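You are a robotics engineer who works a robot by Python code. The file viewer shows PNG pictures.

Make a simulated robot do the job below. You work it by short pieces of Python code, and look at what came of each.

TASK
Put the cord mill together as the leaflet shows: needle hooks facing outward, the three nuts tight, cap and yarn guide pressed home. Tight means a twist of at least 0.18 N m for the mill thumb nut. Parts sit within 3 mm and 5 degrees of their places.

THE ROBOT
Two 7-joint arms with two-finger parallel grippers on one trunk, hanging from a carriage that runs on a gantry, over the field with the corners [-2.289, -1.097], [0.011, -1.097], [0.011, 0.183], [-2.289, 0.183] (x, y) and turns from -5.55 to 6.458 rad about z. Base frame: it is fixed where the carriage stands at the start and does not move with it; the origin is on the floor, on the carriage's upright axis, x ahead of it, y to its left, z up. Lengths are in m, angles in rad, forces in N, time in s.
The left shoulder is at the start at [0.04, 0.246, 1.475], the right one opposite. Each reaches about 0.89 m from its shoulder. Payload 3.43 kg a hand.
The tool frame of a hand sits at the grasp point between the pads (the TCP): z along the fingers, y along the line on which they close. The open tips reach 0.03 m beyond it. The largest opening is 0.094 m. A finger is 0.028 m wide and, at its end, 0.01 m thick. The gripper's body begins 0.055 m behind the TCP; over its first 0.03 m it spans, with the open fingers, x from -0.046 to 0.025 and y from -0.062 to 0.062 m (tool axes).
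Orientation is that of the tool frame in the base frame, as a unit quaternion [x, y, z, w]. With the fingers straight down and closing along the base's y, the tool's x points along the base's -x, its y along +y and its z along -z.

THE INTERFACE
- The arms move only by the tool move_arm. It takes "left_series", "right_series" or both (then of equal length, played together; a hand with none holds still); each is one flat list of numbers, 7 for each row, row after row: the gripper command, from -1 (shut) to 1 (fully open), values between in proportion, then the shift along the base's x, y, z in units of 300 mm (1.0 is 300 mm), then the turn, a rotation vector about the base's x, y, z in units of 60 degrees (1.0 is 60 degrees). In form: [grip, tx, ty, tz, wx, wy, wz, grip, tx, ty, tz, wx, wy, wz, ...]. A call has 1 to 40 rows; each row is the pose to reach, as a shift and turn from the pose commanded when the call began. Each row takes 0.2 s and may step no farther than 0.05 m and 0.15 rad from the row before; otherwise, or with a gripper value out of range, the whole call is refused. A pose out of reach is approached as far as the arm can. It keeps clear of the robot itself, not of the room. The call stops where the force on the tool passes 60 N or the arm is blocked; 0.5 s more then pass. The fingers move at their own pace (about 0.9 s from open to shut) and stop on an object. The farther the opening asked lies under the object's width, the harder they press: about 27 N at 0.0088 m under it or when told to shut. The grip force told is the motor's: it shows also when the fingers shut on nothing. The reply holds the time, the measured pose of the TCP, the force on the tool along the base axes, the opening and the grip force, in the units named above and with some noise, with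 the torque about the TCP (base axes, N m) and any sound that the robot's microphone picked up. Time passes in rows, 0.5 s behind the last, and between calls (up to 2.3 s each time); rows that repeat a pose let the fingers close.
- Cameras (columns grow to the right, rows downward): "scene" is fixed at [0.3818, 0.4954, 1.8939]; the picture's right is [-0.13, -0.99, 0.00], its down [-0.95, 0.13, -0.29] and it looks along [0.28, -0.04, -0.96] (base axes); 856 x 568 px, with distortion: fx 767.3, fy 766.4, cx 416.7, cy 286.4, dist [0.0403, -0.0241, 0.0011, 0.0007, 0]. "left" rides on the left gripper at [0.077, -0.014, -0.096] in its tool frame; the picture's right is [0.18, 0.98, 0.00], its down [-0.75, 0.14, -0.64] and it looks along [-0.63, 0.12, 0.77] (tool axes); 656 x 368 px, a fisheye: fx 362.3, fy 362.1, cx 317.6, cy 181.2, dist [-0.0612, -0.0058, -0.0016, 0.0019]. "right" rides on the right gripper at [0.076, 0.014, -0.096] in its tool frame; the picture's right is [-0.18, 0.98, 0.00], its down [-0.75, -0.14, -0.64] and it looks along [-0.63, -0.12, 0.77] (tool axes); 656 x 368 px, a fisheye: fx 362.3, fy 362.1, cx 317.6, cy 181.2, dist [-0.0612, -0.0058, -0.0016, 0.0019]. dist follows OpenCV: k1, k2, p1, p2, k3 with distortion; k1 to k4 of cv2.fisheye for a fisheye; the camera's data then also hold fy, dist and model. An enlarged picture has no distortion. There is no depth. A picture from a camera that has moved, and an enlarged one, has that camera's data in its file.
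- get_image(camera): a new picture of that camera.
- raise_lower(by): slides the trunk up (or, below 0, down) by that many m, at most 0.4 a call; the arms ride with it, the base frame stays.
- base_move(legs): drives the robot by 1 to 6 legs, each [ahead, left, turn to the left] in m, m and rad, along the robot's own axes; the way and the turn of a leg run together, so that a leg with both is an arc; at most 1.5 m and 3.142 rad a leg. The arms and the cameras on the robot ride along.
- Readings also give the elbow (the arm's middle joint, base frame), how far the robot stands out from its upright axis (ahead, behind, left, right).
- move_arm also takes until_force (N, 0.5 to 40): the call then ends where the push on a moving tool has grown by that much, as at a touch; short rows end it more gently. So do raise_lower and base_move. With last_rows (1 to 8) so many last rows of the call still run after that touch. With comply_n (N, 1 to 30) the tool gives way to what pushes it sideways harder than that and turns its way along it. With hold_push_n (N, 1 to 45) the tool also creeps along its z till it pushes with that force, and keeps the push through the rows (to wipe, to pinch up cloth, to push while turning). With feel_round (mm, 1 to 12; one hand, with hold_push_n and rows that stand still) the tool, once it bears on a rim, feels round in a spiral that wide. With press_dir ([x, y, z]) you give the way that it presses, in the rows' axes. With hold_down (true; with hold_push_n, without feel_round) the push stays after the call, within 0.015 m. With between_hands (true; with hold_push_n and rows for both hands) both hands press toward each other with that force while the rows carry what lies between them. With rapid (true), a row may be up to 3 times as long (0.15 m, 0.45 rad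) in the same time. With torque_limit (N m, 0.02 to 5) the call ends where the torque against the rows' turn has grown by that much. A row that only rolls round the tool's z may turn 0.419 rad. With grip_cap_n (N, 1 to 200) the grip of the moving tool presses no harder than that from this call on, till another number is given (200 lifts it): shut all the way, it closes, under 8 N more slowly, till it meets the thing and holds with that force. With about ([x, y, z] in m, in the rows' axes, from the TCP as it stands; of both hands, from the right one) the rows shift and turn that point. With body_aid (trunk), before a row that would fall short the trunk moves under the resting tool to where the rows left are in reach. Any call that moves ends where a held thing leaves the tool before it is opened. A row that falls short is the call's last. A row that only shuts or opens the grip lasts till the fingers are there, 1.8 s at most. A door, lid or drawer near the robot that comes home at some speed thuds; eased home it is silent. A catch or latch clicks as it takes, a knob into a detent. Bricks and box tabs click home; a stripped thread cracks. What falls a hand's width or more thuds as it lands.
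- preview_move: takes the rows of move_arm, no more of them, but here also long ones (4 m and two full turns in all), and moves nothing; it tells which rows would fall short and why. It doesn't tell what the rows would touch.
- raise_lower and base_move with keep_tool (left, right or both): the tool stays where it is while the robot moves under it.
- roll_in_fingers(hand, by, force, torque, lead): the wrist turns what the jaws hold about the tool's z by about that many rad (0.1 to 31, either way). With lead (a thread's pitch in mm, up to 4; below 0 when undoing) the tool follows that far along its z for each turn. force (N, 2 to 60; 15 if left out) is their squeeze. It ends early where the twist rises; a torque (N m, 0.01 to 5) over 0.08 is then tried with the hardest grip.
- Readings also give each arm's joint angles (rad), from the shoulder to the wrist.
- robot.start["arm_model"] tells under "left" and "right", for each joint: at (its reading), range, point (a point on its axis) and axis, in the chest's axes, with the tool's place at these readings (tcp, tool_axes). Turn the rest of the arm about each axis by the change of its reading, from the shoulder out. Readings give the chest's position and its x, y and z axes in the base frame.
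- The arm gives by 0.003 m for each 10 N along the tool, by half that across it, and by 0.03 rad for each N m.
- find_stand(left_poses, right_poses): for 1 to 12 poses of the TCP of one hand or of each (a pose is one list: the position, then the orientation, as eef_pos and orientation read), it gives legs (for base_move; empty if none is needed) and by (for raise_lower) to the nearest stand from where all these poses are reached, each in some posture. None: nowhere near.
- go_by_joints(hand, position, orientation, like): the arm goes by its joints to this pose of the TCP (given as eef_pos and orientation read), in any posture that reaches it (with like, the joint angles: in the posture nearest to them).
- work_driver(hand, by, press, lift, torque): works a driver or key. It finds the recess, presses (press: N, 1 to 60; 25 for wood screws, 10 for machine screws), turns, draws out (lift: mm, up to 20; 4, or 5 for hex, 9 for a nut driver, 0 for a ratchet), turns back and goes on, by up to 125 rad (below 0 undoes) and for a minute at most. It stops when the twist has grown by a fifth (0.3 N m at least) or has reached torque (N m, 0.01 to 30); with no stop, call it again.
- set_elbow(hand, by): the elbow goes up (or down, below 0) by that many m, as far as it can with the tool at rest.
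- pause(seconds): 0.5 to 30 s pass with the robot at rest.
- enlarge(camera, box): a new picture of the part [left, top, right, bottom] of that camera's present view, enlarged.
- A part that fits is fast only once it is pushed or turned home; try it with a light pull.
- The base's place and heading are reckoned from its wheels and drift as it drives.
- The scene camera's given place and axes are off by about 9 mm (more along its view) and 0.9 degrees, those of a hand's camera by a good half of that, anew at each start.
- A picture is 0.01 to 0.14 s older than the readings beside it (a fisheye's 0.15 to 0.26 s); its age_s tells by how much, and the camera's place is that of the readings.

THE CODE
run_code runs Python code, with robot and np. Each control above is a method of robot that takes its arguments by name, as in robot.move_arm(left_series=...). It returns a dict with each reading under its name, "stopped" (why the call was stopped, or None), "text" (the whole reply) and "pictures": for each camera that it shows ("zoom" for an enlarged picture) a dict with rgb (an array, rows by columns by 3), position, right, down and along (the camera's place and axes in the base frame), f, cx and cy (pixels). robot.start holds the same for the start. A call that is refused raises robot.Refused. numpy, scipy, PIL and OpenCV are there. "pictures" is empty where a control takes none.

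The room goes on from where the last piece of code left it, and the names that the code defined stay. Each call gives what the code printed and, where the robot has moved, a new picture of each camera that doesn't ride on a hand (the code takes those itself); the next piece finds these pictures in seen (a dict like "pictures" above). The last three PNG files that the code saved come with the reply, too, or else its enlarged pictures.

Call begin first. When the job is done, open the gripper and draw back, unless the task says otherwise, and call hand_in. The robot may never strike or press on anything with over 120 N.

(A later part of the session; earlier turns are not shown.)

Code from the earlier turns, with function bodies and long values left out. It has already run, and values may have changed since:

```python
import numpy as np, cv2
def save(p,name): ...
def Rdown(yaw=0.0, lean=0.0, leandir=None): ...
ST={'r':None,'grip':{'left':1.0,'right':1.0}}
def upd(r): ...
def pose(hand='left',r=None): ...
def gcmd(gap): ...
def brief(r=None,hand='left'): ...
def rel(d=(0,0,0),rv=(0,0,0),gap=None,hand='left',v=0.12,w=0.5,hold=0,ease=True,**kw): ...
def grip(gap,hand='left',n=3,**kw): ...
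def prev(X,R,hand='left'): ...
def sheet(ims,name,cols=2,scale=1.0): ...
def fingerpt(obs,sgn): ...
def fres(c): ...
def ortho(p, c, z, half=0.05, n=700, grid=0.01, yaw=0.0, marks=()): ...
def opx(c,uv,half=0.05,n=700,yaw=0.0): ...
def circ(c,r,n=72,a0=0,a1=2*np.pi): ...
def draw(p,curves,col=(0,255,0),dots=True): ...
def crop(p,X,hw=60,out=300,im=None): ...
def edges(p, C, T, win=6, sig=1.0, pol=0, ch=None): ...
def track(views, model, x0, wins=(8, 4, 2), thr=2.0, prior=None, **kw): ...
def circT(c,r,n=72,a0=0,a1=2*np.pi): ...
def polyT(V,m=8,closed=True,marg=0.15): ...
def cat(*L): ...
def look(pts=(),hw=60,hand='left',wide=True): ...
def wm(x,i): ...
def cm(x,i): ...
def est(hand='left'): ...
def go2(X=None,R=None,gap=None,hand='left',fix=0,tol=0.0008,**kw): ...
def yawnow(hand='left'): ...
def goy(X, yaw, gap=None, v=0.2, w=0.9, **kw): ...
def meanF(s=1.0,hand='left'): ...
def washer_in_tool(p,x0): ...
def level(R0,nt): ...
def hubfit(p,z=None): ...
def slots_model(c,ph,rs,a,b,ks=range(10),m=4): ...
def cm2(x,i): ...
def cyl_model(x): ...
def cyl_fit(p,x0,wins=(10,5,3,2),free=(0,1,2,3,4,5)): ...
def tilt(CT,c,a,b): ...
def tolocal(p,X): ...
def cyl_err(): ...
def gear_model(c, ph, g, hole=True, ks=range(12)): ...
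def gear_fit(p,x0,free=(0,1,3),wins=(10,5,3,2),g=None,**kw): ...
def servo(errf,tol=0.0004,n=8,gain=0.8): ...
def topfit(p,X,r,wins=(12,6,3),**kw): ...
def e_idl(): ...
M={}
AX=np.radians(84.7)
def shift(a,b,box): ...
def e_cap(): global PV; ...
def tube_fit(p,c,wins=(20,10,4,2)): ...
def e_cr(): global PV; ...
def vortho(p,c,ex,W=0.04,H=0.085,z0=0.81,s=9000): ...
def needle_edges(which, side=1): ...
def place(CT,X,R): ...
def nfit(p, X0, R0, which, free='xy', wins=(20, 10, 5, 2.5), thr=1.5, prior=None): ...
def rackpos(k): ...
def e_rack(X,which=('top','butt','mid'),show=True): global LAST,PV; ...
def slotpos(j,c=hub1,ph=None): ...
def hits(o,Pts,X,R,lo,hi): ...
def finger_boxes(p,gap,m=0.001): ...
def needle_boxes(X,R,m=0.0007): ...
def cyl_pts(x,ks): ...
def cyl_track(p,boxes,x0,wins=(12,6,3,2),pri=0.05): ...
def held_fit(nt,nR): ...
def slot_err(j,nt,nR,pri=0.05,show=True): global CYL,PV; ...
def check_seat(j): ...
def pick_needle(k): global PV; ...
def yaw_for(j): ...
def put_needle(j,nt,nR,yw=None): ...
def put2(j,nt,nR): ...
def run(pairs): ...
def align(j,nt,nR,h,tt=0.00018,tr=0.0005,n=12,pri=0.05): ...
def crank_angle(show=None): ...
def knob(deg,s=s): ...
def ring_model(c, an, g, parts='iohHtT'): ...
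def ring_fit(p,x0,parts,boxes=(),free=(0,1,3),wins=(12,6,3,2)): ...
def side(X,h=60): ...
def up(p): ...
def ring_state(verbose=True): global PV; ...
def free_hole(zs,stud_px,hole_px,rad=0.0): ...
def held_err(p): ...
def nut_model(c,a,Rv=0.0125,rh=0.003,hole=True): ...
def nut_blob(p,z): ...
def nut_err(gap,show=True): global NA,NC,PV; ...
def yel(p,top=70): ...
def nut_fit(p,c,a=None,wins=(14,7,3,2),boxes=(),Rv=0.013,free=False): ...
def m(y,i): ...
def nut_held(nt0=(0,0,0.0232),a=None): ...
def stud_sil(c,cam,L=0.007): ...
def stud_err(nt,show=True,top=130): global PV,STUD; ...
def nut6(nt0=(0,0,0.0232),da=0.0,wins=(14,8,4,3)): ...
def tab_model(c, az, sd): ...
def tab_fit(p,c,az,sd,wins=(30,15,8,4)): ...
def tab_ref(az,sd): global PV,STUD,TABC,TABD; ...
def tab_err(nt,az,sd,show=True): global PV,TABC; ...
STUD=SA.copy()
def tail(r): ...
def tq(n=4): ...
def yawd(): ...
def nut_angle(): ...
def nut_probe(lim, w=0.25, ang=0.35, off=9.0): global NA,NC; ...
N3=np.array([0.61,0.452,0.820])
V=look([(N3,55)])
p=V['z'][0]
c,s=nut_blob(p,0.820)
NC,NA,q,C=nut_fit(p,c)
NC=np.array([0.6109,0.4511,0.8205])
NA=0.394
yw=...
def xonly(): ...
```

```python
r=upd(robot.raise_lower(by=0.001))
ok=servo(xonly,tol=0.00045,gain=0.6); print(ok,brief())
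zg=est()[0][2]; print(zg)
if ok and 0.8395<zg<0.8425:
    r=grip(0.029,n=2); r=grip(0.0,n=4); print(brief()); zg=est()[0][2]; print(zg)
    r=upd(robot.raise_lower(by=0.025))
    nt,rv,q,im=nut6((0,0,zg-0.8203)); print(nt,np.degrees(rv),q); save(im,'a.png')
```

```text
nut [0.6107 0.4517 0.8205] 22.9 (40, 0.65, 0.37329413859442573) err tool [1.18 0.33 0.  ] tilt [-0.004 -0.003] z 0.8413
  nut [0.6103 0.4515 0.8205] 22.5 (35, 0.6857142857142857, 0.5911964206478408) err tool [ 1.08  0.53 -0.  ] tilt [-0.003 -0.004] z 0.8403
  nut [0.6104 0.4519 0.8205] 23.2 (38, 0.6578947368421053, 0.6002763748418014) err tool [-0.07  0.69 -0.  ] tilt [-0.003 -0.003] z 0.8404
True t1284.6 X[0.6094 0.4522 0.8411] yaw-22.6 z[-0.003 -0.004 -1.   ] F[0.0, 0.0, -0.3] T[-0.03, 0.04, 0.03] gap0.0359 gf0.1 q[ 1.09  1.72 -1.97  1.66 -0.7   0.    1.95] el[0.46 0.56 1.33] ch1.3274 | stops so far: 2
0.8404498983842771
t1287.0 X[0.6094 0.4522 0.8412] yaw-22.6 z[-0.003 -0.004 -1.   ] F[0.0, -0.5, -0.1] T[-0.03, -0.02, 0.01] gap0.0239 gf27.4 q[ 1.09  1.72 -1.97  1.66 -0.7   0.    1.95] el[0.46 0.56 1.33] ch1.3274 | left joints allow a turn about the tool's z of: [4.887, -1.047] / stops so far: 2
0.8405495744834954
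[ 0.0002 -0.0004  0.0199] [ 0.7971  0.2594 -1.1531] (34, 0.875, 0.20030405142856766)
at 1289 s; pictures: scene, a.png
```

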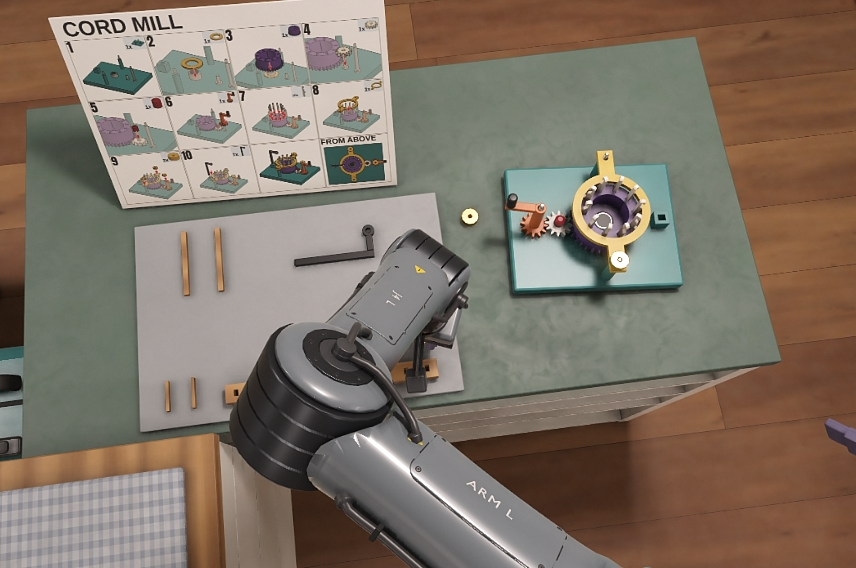

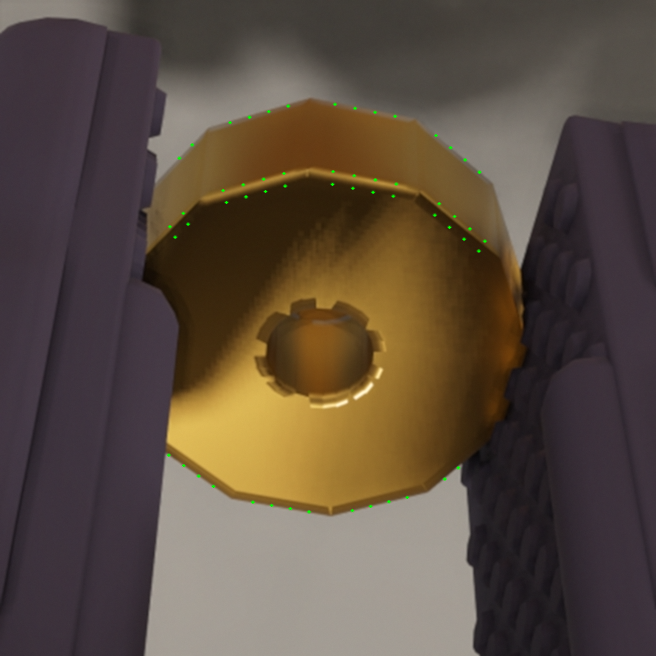

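```python
nt=np.array([0.0001,-0.0002,0.0223]); STUD=M['postF'].copy()
r=rel([0,0,1.0-est()[0][2]],v=0.12)
r=goy([0.72,0.30,1.0],-1.0); print(brief())
r=upd(robot.raise_lower(by=1.315-r['chest position'][2],keep_tool='left')); print(brief())
r=goy([STUD[0],STUD[1],1.0],-1.6); print(brief())
r=go2([STUD[0],STUD[1],0.968],Rdown(-1.6),v=0.05,fix=2); print(brief())
az=AX+np.pi/2
tab_ref(az,-1); a=PV
nt2,rv,q,im=nut6((0,0,0.020),da=0.0); print(nt2,np.degrees(rv),q); sheet([a,im],'a.png')
```

```text
t1292.0 X[0.7213 0.2982 1.0008] yaw-57.0 z[-0.    -0.004 -1.   ] F[-1.0, 0.6, 0.0] T[-0.01, 0.02, 0.0] gap0.024 gf26.9 q[ 1.17  1.45 -1.38  1.45 -1.35 -0.02  1.41] el[0.51 0.48 1.33] ch1.351 | left joints allow a turn about the tool's z of: [4.363, -1.571] / stops so far: 2
t1293.3 X[0.7211 0.2981 1.0007] yaw-57.5 z[-0.    -0.004 -1.   ] F[-0.1, -0.3, -0.6] T[0.01, 0.01, 0.0] gap0.024 gf26.8 q[ 1.28  1.48 -1.4   1.48 -1.45 -0.01  1.41] el[0.51 0.49 1.3 ] ch1.3176 | stops so far: 2
t1295.2 X[0.8277 0.1541 1.0002] yaw-91.5 z[ 0.003  0.006 -1.   ] F[-0.1, 0.1, -0.7] T[0.01, -0.05, 0.01] gap0.024 gf26.9 q[ 1.61  0.74 -2.1   0.52 -1.33  0.44  0.65] el[0.55 0.25 1.31] ch1.3144 | left joints allow a turn about the tool's z of: [3.84, -2.618] / stops so far: 2
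t1297.8 X[0.829  0.1529 0.9685] yaw-91.5 z[ 0.001  0.001 -1.   ] F[-0.1, -0.3, -1.4] T[0.04, 0.0, -0.01] gap0.024 gf26.5 q[ 1.55  0.71 -2.16  0.48 -1.24  0.52  0.68] el[0.55 0.24 1.29] ch1.3142 | left joints allow a turn about the tool's z of: [4.014, -2.443] / stops so far: 2
ref [0.8289 0.1541 0.8986] (29, 0.9655172413793104, 0.2640530057078414) (23, 1.0, 0.22608897122243096) stud from corner 11.3 -10.01
[ 0.     -0.0005  0.0201] [ 0.6517 -1.1088 -1.4847] (39, 0.8666666666666667, 0.27069672267490524)
at 1299 s; pictures: scene, a.png
```

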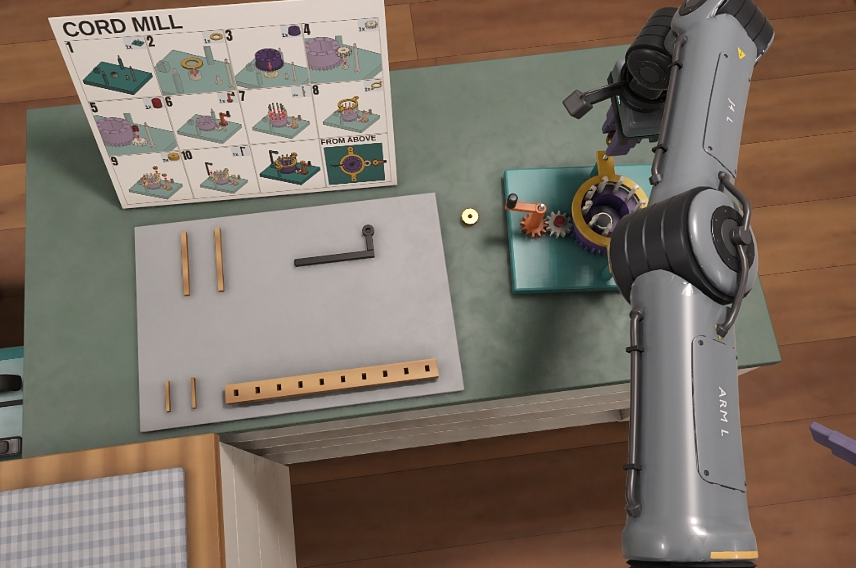

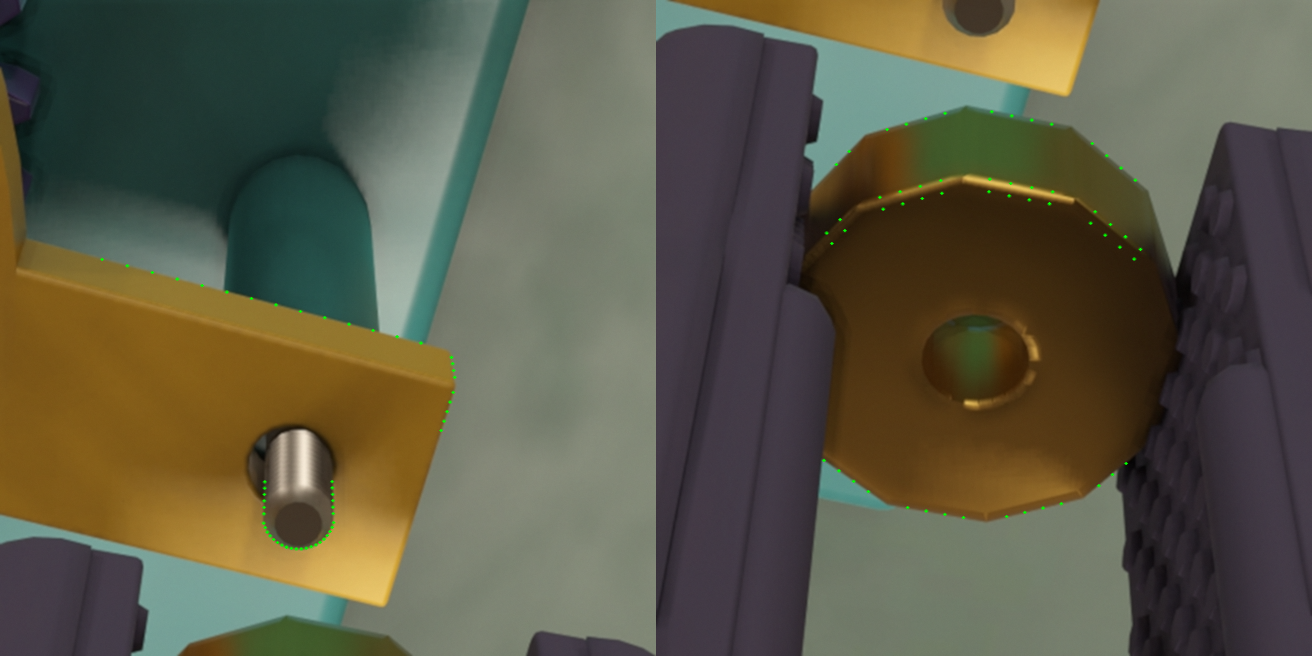

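```python
code='''
def step_down(zmin,F0,off=0.0323,st=0.0015):
    for i in range(14):
        F=meanF(1.0)[0]-F0; z=est()[0][2]-off; print('bottom %.4f'%z,F.round(1))
        if F[2]>3.0 or z<zmin: break
        r=upd(robot.raise_lower(by=-(st if z>zmin+0.005 else 0.001)))
    return z,F
'''
exec(code); open('h20.py','a').write(code)
nt=np.array([0.0001,-0.0003,0.0223])
r=upd(robot.raise_lower(by=-0.033,until_force=4))
ok=servo(lambda: tab_err(nt,az,-1),tol=0.0005,n=12,gain=0.5); print(ok)
F0=meanF(1.5)[0]; print(F0)
if ok:
    h=est()[0][2]-0.0323-STUD[2]
    r=upd(robot.raise_lower(by=-(h-0.001))); step_down(0.887,F0)
e=tab_err(nt,az,-1); nt2,rv,q,im=nut6((0,0,0.020)); print(nt2,np.degrees(rv)); sheet([im,up(side(STUD,22))],'a.png')
```

```text
stud [0.8285 0.1551 0.8986] 23 1.0 err [-0.19  0.8   0.  ] above 0.0036 tilt [0.001 0.004]
  stud [0.8283 0.1551 0.8986] 23 1.0 err [-0.2   0.77  0.  ] above 0.0034 tilt [0.001 0.004]
  stud [0.8284 0.155  0.8986] 23 1.0 err [-0.15  0.79  0.  ] above 0.0034 tilt [0.001 0.004]
  stud [0.8284 0.1542 0.8986] 23 1.0 err [-0.24 -0.07  0.  ] above 0.0031 tilt [0.002 0.003]
True
[-0.5 -0.4 -0.4]
bottom 0.9020 [0.9 0.4 0.6]
bottom 0.8991 [1.3 0.  0.4]
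bottom 0.8985 [ 1.1  0.4 -0.5]
bottom 0.8969 [ 0.5  1.2 -0.3]
bottom 0.8953 [ 0.2 -0.2 -0.4]
bottom 0.8940 [ 0.4  0.  -0.6]
bottom 0.8925 [0.9 0.7 0.4]
bottom 0.8898 [0.9 0.9 1.8]
bottom 0.8898 [-0.3  0.9  3.7]
  stud [0.8282 0.1545 0.8986] 23 1.0 err [-0.23  0.12  0.  ] above -0.0089 tilt [0.002 0.004]
[ 0.0001 -0.0005  0.0206] [-0.782  -0.8285 -6.337 ]
at 1323 s; pictures: scene, a.png
```

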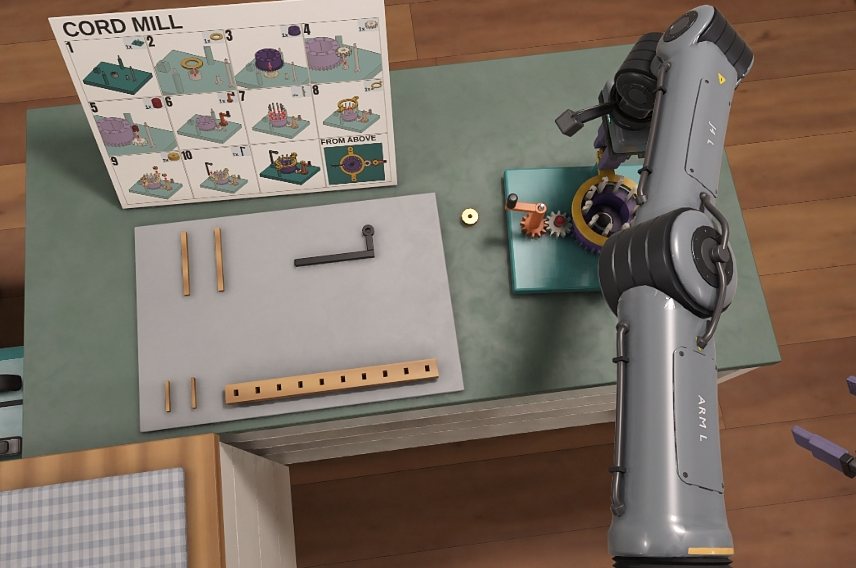

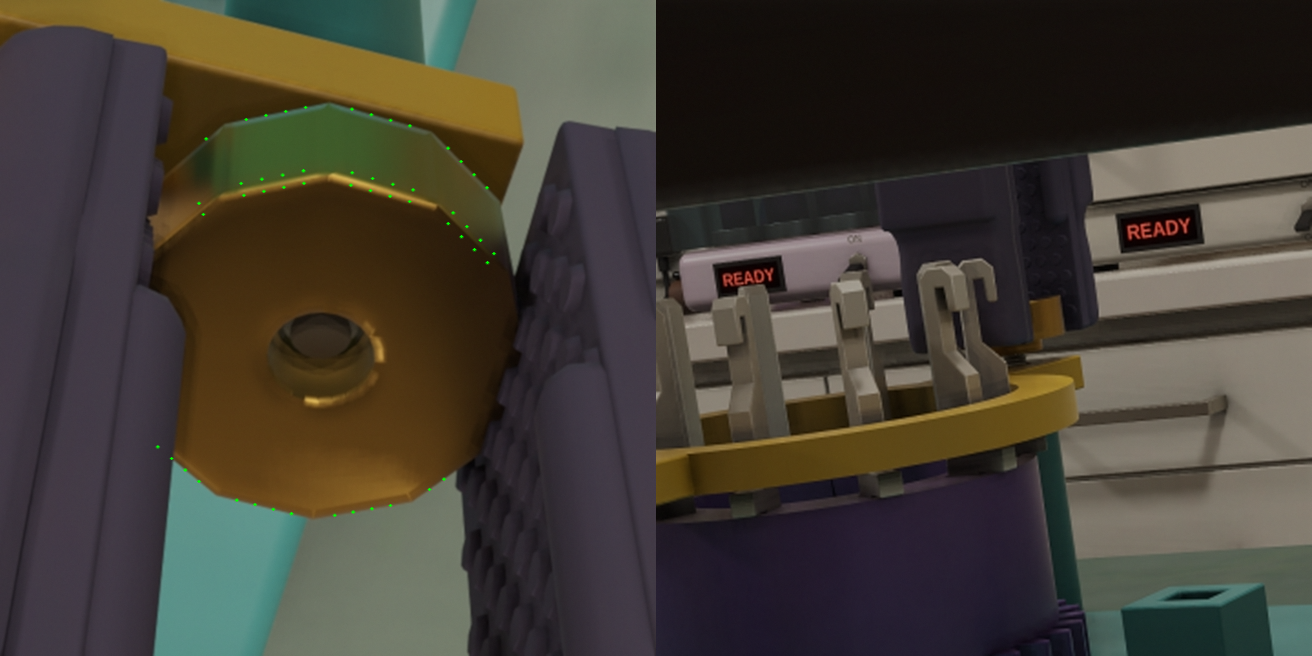

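```python
r=upd(robot.roll_in_fingers(hand='left',by=25,force=15,torque=0.25,lead=1.0)); print(tail(r))
ST['grip']['left']=gcmd(r['left_finger_gap'])
X,R=est(); print(X,brief())
V=look([(STUD,55)]); sheet([V['z'][0],up(side(STUD,22))],'a.png')
```

```text
clock: 1392.5 | left_eef_pos: [0.8292, 0.1527, 0.9207] | left_force: [-0.1, 0.2, 0.0] | left_mean force: [-0.15, -0.06, -0.22] | left_wrist_torque: [0.01, 0.02, -0.03] | left_finger_gap: 0.0367 | left_gripper_force: 0.0 | left_joint angles: [1.676, 0.731, -2.525, 0.719, -0.951, 0.684, -2.688] | chest position: [0.0106, 0.1803, 1.2747] | stops so far: 2 | fingers rolled: 19.373 | strokes: 8
[0.8294 0.1534 0.9202] t1392.5 X[0.8292 0.1527 0.9207] yaw57.7 z[ 0.001 -0.002 -1.   ] F[-0.1, 0.2, 0.0] T[0.01, 0.02, -0.03] gap0.0367 gf0.0 q[ 1.68  0.73 -2.52  0.72 -0.95  0.68 -2.69] el[0.55 0.26 1.28] ch1.2747 | stops so far: 2 / fingers rolled: 19.373 / strokes: 8
at 1393 s; pictures: scene, a.png
```

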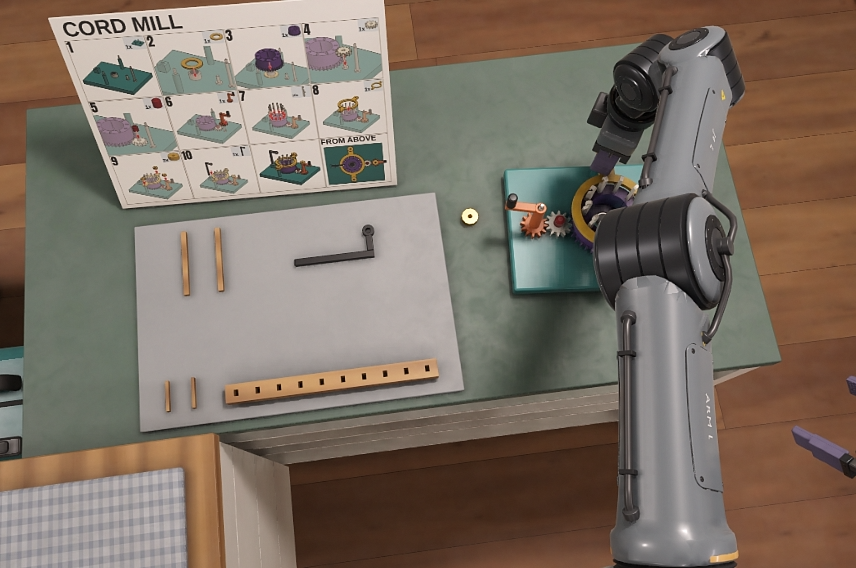

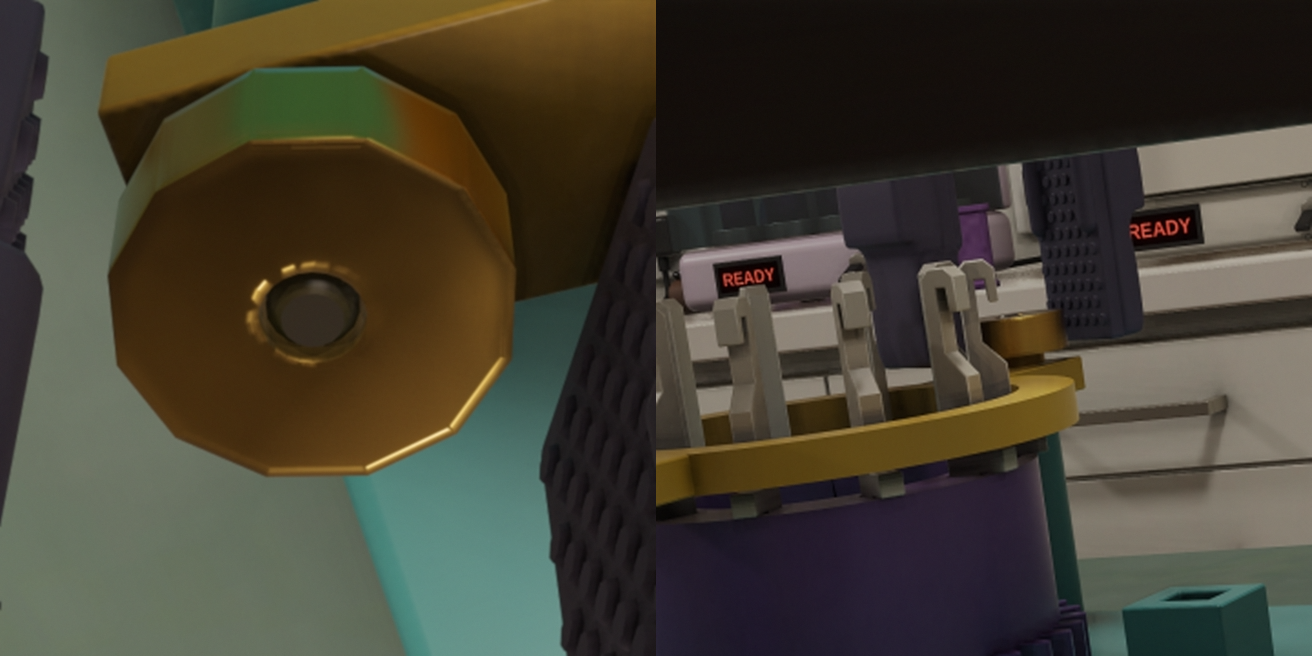

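```python
r=upd(robot.roll_in_fingers(hand='left',by=5,force=15,torque=0.25,lead=1.0)); print(tail(r))
ST['grip']['left']=gcmd(r['left_finger_gap'])
X,R=est(); print(X,brief())
V=look([(STUD,55)]); sheet([V['z'][0],up(side(STUD,22))],'a.png')
```

```text
clock: 1425.3 | left_eef_pos: [0.8272, 0.1532, 0.9205] | left_force: [0.5, -0.7, -0.6] | left_mean force: [-0.08, 0.15, 0.17] | left_wrist_torque: [-0.02, 0.0, 0.01] | left_finger_gap: 0.0376 | left_gripper_force: 0.1 | left_joint angles: [1.463, 0.644, -2.053, 0.3, -1.297, 0.485, -0.227] | chest position: [0.0106, 0.1803, 1.2748] | stops so far: 2 | fingers rolled: 3.211 | strokes: 4 | stopped: the twist at the wrist rose to the torque asked for
[0.8277 0.1537 0.9197] t1425.3 X[0.8272 0.1532 0.9205] yaw-136.9 z[ 0.005  0.004 -1.   ] F[0.5, -0.7, -0.6] T[-0.02, 0.0, 0.01] gap0.0376 gf0.1 q[ 1.46  0.64 -2.05  0.3  -1.3   0.48 -0.23] el[0.55 0.22 1.23] ch1.2748 STOP:the twist at the wrist rose to the torque asked for | stops so far: 2 / fingers rolled: 3.211 / strokes: 4 / stopped: the twist at the wrist rose to the torque asked for
at 1426 s; pictures: scene, a.png
```

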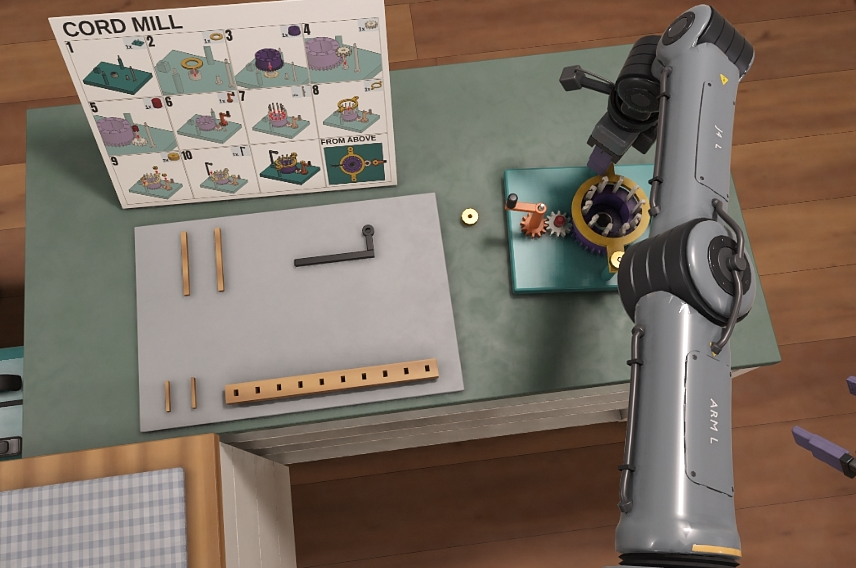

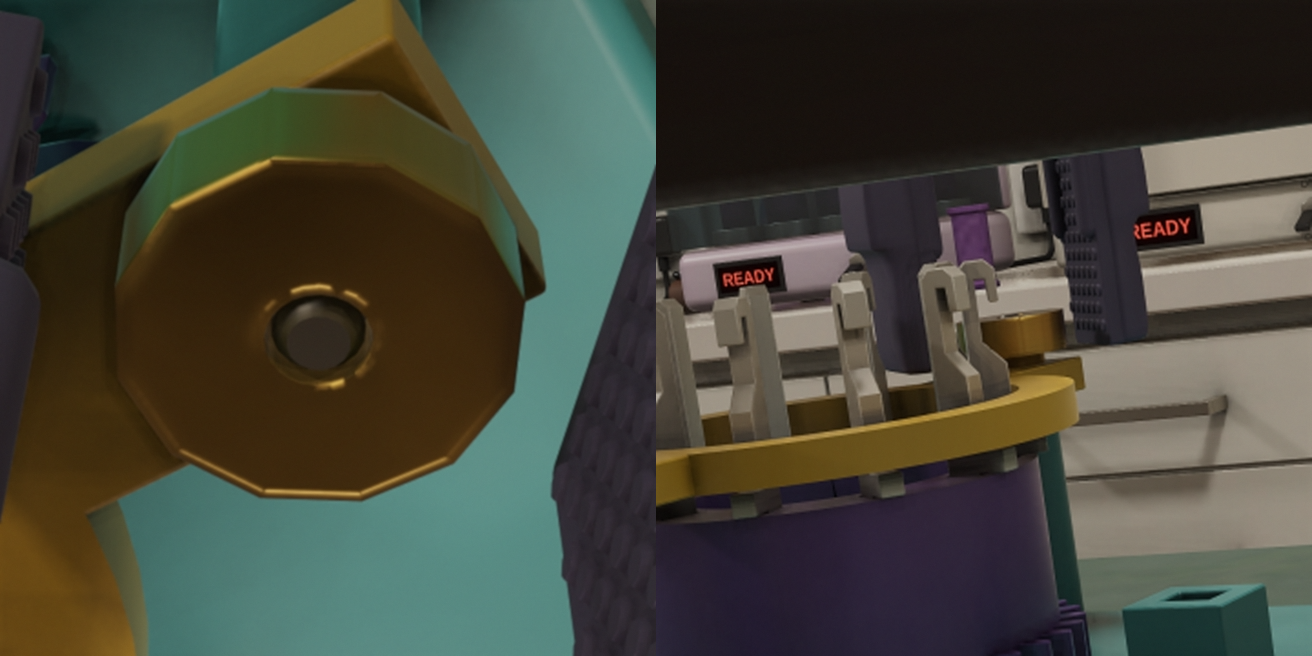

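```python
NC=np.r_[STUD[:2],0.899]
h,d=nut_probe(0.2)
if (not h) or d<-0.7:
    nut_probe(0.26); nut_probe(0.2)
print(brief()); save(look([(NC,50)],wide=False)['z'][0],'a.png')
```

```text
limit 0.2 gap 0.0248 T0 0.01 hit hand turned -16.2 T after -0.13 nut 6.9 -> 7.2 (0.4) []
t1435.0 X[0.8301 0.1539 0.9198] yaw-135.1 z[ 0.009  0.004 -1.   ] F[0.6, 0.1, -0.2] T[0.02, 0.0, 0.04] gap0.034 gf0.0 q[ 1.52  0.7  -2.14  0.46 -1.23  0.5  -0.08] el[0.55 0.24 1.24] ch1.2743 | stops so far: 2
at 1435 s; pictures: scene, a.png
```

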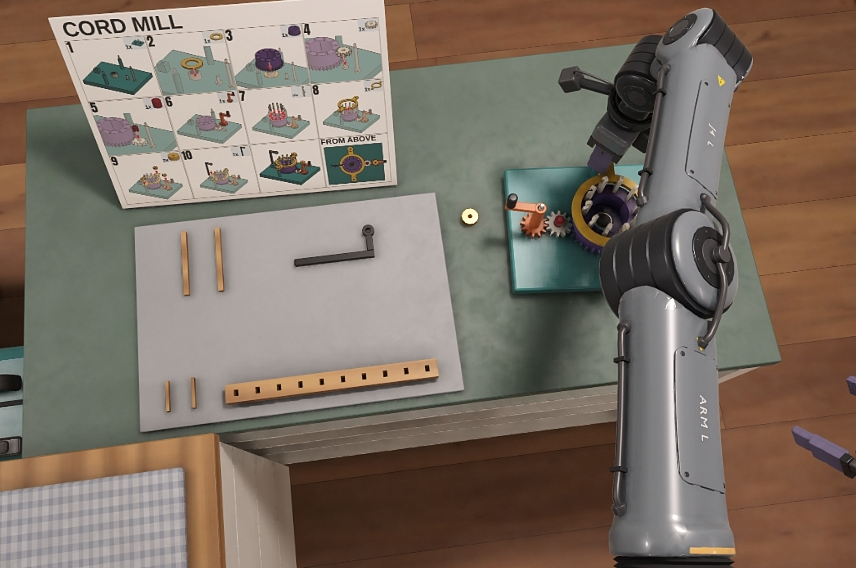

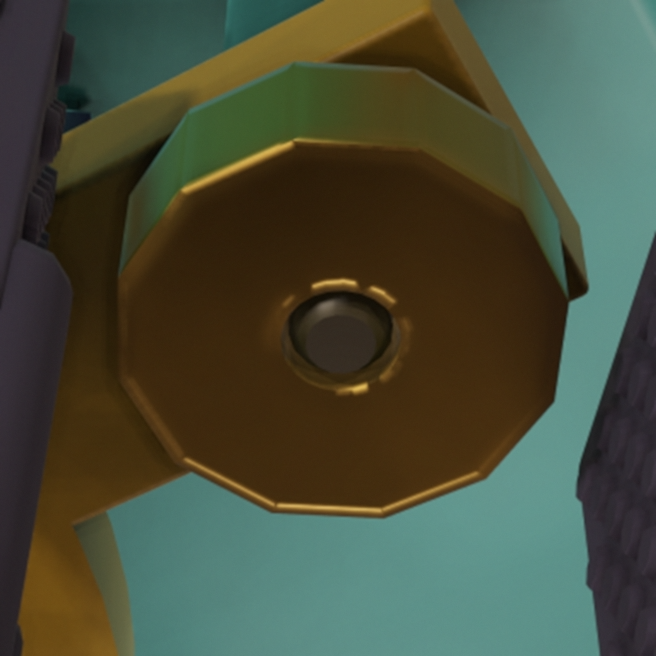

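```python
nut_probe(0.24,off=-3.0); nut_probe(0.2,off=-3.0)
print(brief())
r=upd(robot.raise_lower(by=0.05,until_force=4)); print(brief())
save(up(side(STUD+[0,0,-0.01],22)),'a.png')
```

```text
limit 0.24 gap 0.0233 T0 -0.04 hit hand turned -4.2 T after -0.14 nut 7.1 -> 7.6 (0.5) []
limit 0.2 gap 0.0234 T0 -0.04 hit hand turned -3.1 T after -0.14 nut 7.5 -> 8.1 (0.6) []
t1449.5 X[0.8304 0.1543 0.9181] yaw-133.6 z[ 0.007  0.003 -1.   ] F[0.3, 0.4, -0.6] T[0.0, -0.02, 0.02] gap0.0345 gf0.1 q[ 1.51  0.7  -2.12  0.45 -1.24  0.49 -0.07] el[0.55 0.24 1.24] ch1.2743 | stops so far: 2
t1453.1 X[0.8281 0.1542 0.9682] yaw-133.7 z[ 0.007  0.003 -1.   ] F[0.4, -0.1, -0.3] T[0.03, -0.05, 0.01] gap0.0345 gf0.0 q[ 1.52  0.71 -2.12  0.46 -1.24  0.48 -0.07] el[0.55 0.24 1.29] ch1.3226 | stops so far: 2
at 1453 s; pictures: scene, a.png
```

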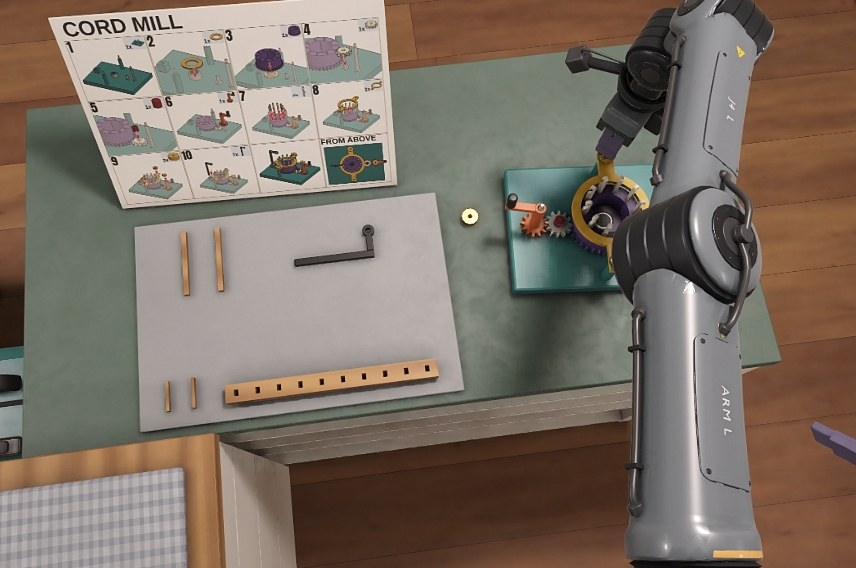

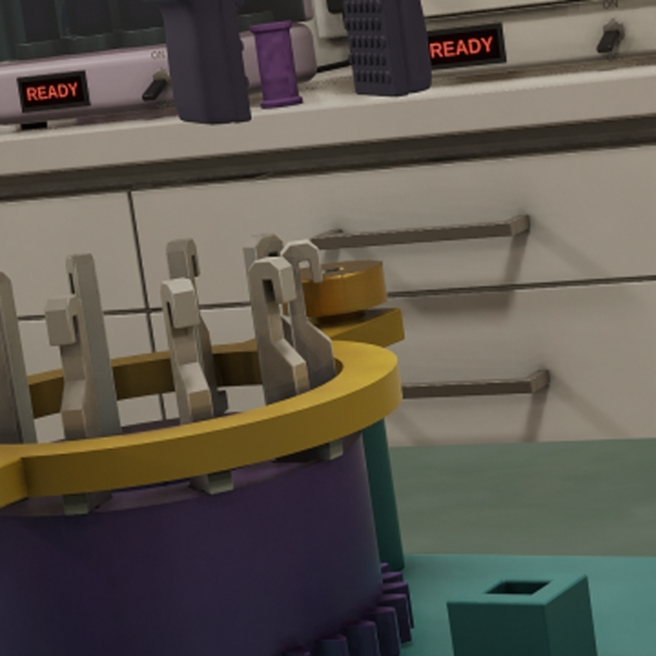

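```python
r=rel([0,0,1.0-est()[0][2]])
NC=np.array([0.7924,0.3512,0.8123]); NA=np.radians(17)
RL=Rdown(np.radians(-88),np.radians(15),-np.pi/2); print(RL.round(3))
tip=np.r_[NC[:2],0.8062]; XG=tip-RL[:,2]*0.03; print(XG)
r=goy([0.79,0.36,1.0],np.radians(-88),gap=0.036); print(brief())
r=go2([XG[0],XG[1],0.975],RL,fix=1); print(brief())
V=look([(NC,40)]); p=V['z'][0]; c,a,q,C=nut_fit(p,NC,wins=(25,12,6,3)); print(c,np.degrees(a),q)
sheet([draw(p,[C]),V['w']],'a.png'); print(prev(XG+[0,0,0.05],RL))
```

```text
[[-0.035  0.999  0.   ]
 [ 0.965  0.034 -0.259]
 [-0.259 -0.009 -0.966]]
[0.7924 0.359  0.8352]
t1456.1 X[0.79   0.3586 0.9996] yaw-87.9 z[ 0.    -0.003 -1.   ] F[-0.1, 0.1, -0.2] T[0.01, -0.01, -0.03] gap0.0364 gf0.0 q[ 1.64  1.38 -1.89  1.08 -1.36  0.13  0.58] el[0.53 0.46 1.32] ch1.3256 | left joints allow a turn about the tool's z of: [3.665, -2.443] / stops so far: 2
t1457.8 X[0.7925 0.3603 0.9749] yaw-88.1 z[ 0.003 -0.265 -0.964] F[0.0, 1.1, 1.0] T[0.05, 0.0, -0.03] gap0.0364 gf0.0 q[ 1.53  1.45 -1.87  1.04 -1.14  0.4   0.53] el[0.51 0.48 1.31] ch1.3256 | left joints allow a turn about the tool's z of: [3.491, -2.443] / stops so far: 2
[0.7926 0.3516 0.8123] 17.607112841195388 (28, 1.0, 0.16706374259755352)
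every row is in reach
at 1458 s; pictures: scene, a.png
```

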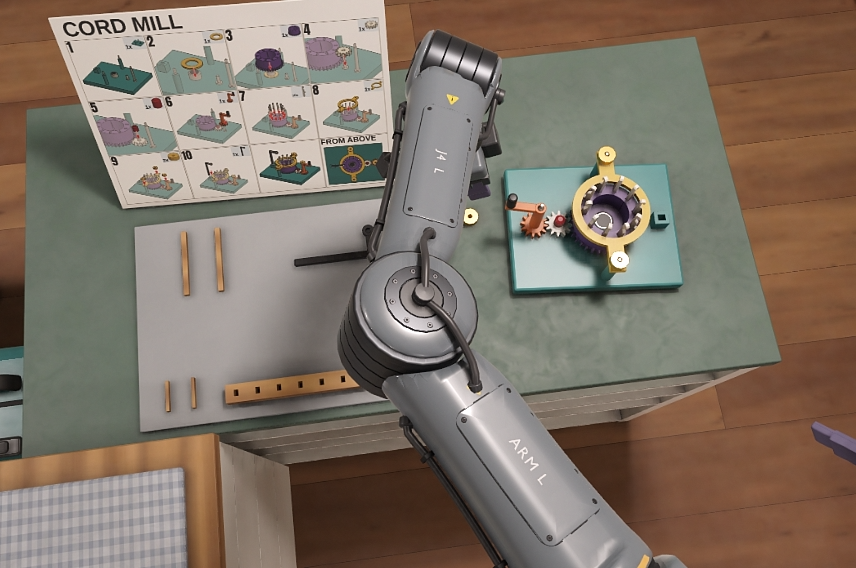

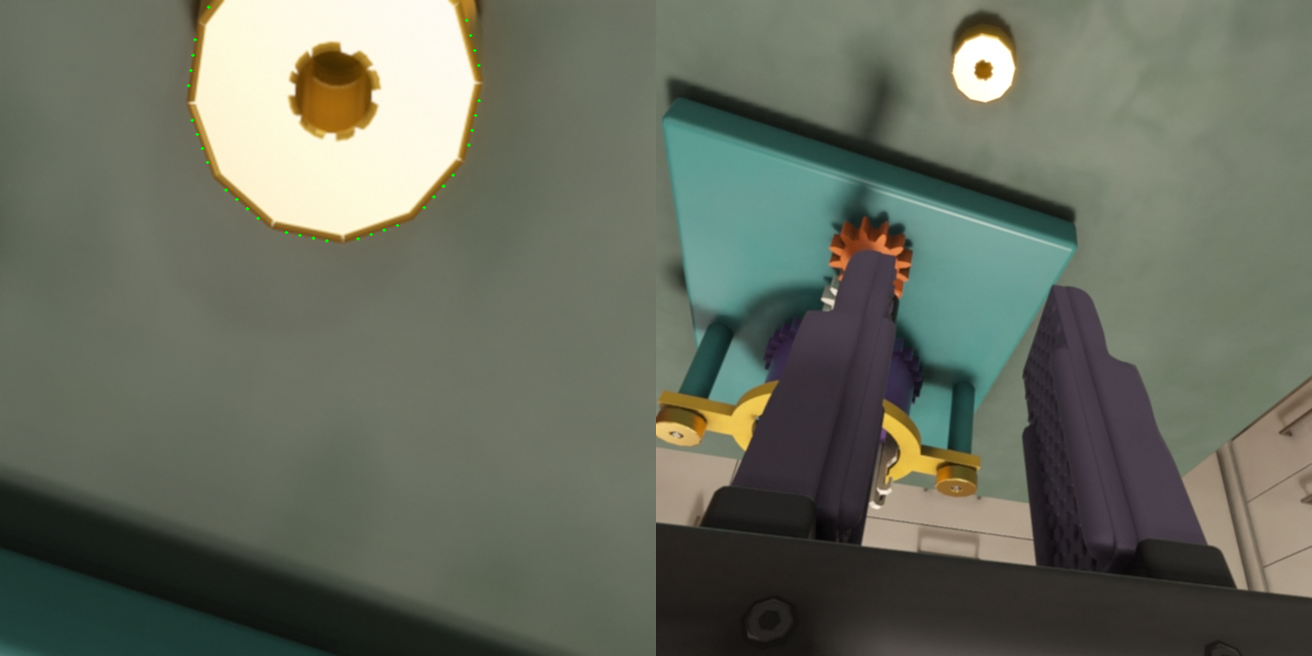

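```python
r=rel([0,0,-0.05],until_force=5,v=0.025); print(brief())
if not r['stopped']:
    r=upd(robot.raise_lower(by=-0.04,until_force=5)); print(brief())
if not r['stopped']:
    r=rel([0,0,0.853-est()[0][2]],until_force=5,v=0.025); print(brief())
V=look([(NC,50)]); p=V['z'][0]; c,a,q,C=nut_fit(p,NC,wins=(25,12,6,3),boxes=finger_boxes(p,0.036)); print(c,np.degrees(a),q,c-(p['X']+p['R'][:,2]*0.03))
sheet([draw(p,[C]),up(side(np.array([0.78,0.32,0.9]),50))],'a.png')
```

```text
t1461.0 X[0.7914 0.3608 0.9258] yaw-88.1 z[ 0.    -0.262 -0.965] F[-0.7, 0.0, 0.3] T[0.01, 0.02, -0.03] gap0.0364 gf0.1 q[ 1.38  1.4  -1.9   1.   -0.97  0.47  0.59] el[0.52 0.47 1.3 ] ch1.3256 | left joints allow a turn about the tool's z of: [3.665, -2.443] / stops so far: 2
t1464.0 X[0.7931 0.3624 0.8864] yaw-88.1 z[ 0.    -0.265 -0.964] F[0.3, -0.5, -0.5] T[-0.01, 0.04, -0.01] gap0.0364 gf0.1 q[ 1.38  1.4  -1.91  1.   -0.96  0.48  0.6 ] el[0.52 0.47 1.26] ch1.2879 | stops so far: 2
t1466.0 X[0.7927 0.3616 0.8512] yaw-88.2 z[-0.001 -0.264 -0.965] F[-0.4, -0.5, 0.5] T[0.04, 0.02, 0.04] gap0.0364 gf0.1 q[ 1.27  1.34 -1.92  0.94 -0.84  0.52  0.64] el[0.53 0.46 1.25] ch1.2879 | left joints allow a turn about the tool's z of: [3.84, -2.618] / stops so far: 2
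[0.7929 0.3521 0.8123] 17.57372549710929 (39, 0.6666666666666666, 0.35853015135589317) [-0.0004 -0.001  -0.0105]
at 1467 s; pictures: scene, a.png
```

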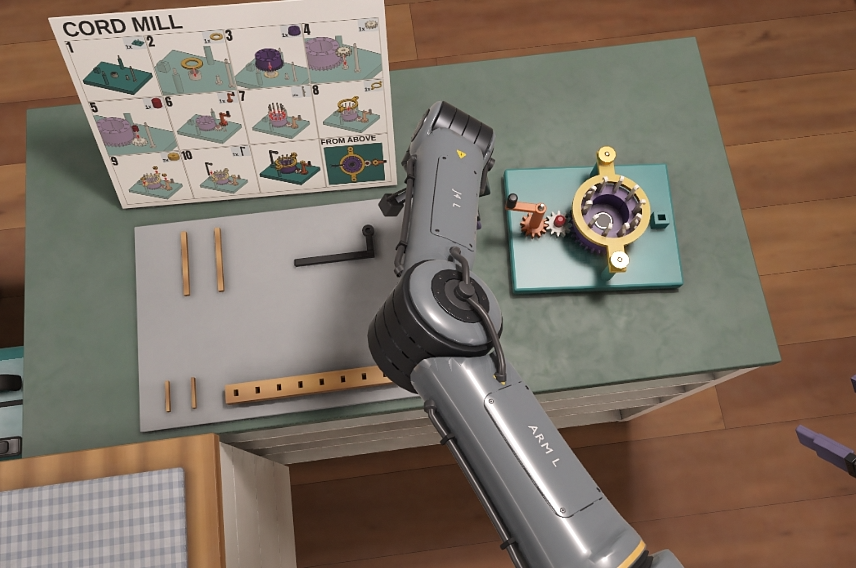

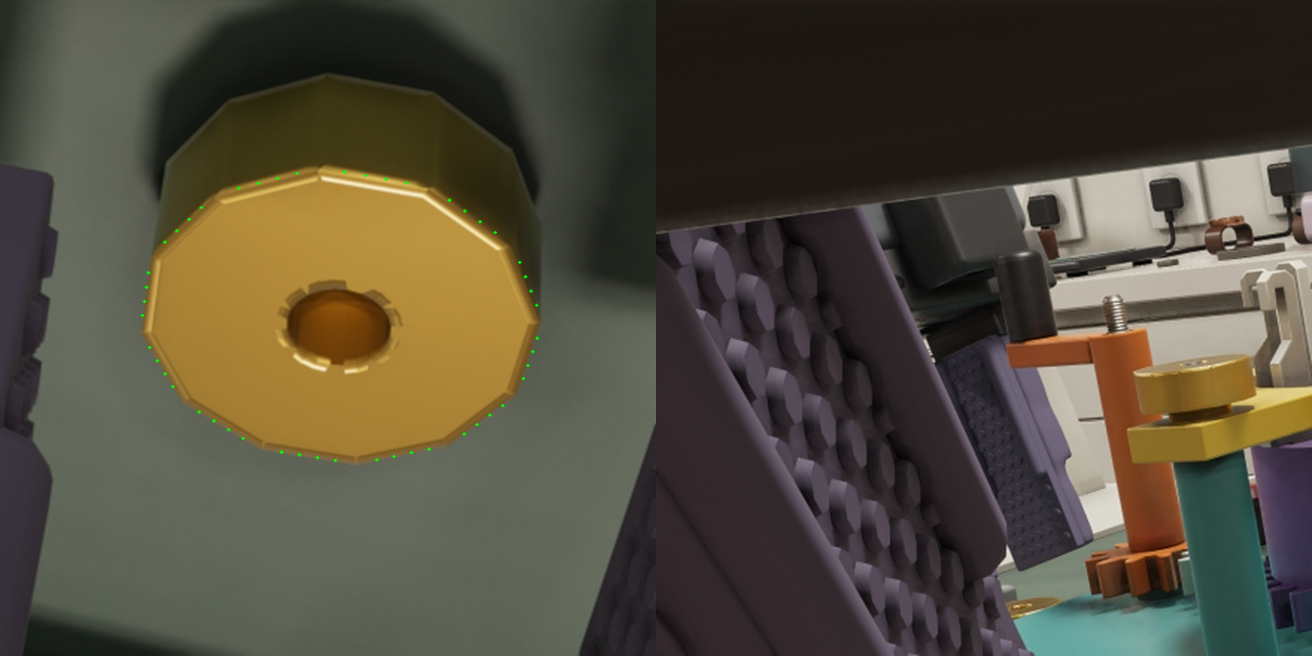

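```python
r=upd(robot.raise_lower(by=-0.0162,until_force=4)); print(brief())
r=grip(0.029,n=2); r=grip(0.0,n=4); print(brief()); zg=est()[0][2]; print(zg)
r=upd(robot.raise_lower(by=0.025,until_force=5)); print(brief())
r=rel([-0.125,0.005,0],v=0.06,hold=1); print(brief())
a=look([(est()[0]+est()[1][:,2]*0.025,55)],wide=False)['z'][0]
r=upd(robot.raise_lower(by=zg+0.003-est()[0][2],until_force=4)); print(brief())
r=upd(robot.raise_lower(by=-0.005,until_force=2.5)); print(brief(),est()[0][2])
b=look([(est()[0]+est()[1][:,2]*0.025,55)],wide=False)['z'][0]
sheet([a,b],'a.png')
```

```text
t1468.2 X[0.7928 0.3617 0.8376] yaw-88.1 z[ 0.    -0.265 -0.964] F[-0.1, -0.3, -0.2] T[-0.01, 0.02, -0.05] gap0.0364 gf0.2 q[ 1.29  1.34 -1.94  0.94 -0.83  0.53  0.65] el[0.53 0.45 1.23] ch1.2698 | stops so far: 2
t1470.5 X[0.7927 0.3616 0.8377] yaw-88.1 z[ 0.    -0.265 -0.964] F[-0.5, 0.1, 0.6] T[-0.01, 0.01, 0.01] gap0.0238 gf27.1 q[ 1.29  1.34 -1.94  0.94 -0.83  0.53  0.64] el[0.53 0.45 1.23] ch1.2698 | left joints allow a turn about the tool's z of: [3.84, -2.618] / stops so far: 2
0.8364788459546364
t1472.7 X[0.794  0.3603 0.8603] yaw-88.1 z[ 0.    -0.265 -0.964] F[-0.1, -1.4, -0.9] T[-0.02, -0.01, -0.04] gap0.0238 gf27.2 q[ 1.29  1.35 -1.92  0.94 -0.85  0.52  0.63] el[0.53 0.46 1.25] ch1.2917 | stops so far: 2
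t1475.4 X[0.6668 0.3665 0.8586] yaw-88.1 z[ 0.    -0.265 -0.964] F[0.5, 0.3, -1.0] T[0.01, 0.01, 0.04] gap0.0238 gf27.6 q[ 1.24  1.7  -1.88  1.6  -0.75  0.22  0.8 ] el[0.46 0.55 1.29] ch1.2917 | left joints allow a turn about the tool's z of: [3.84, -2.269] / stops so far: 2
t1477.8 X[0.6687 0.3673 0.84  ] yaw-88.1 z[ 0.    -0.265 -0.964] F[0.2, 0.3, -1.0] T[0.01, -0.01, -0.02] gap0.0238 gf27.2 q[ 1.28  1.7  -1.92  1.59 -0.74  0.22  0.8 ] el[0.46 0.55 1.27] ch1.2758 | stops so far: 2
t1479.0 X[0.6663 0.3646 0.8366] yaw-88.1 z[ 0.    -0.265 -0.964] F[0.2, 0.2, 0.3] T[0.01, 0.0, 0.0] gap0.0238 gf27.3 q[ 1.3   1.7  -1.94  1.6  -0.75  0.21  0.8 ] el[0.46 0.55 1.26] ch1.2702 STOP:the force on the tool changed by as much as was asked; the commanded pose is now the measured one | stops so far: 2 / stopped: the force on the tool changed by as much as was asked; the commanded pose is now the measured one 0.8363309710068478
at 1480 s; pictures: scene, a.png
```

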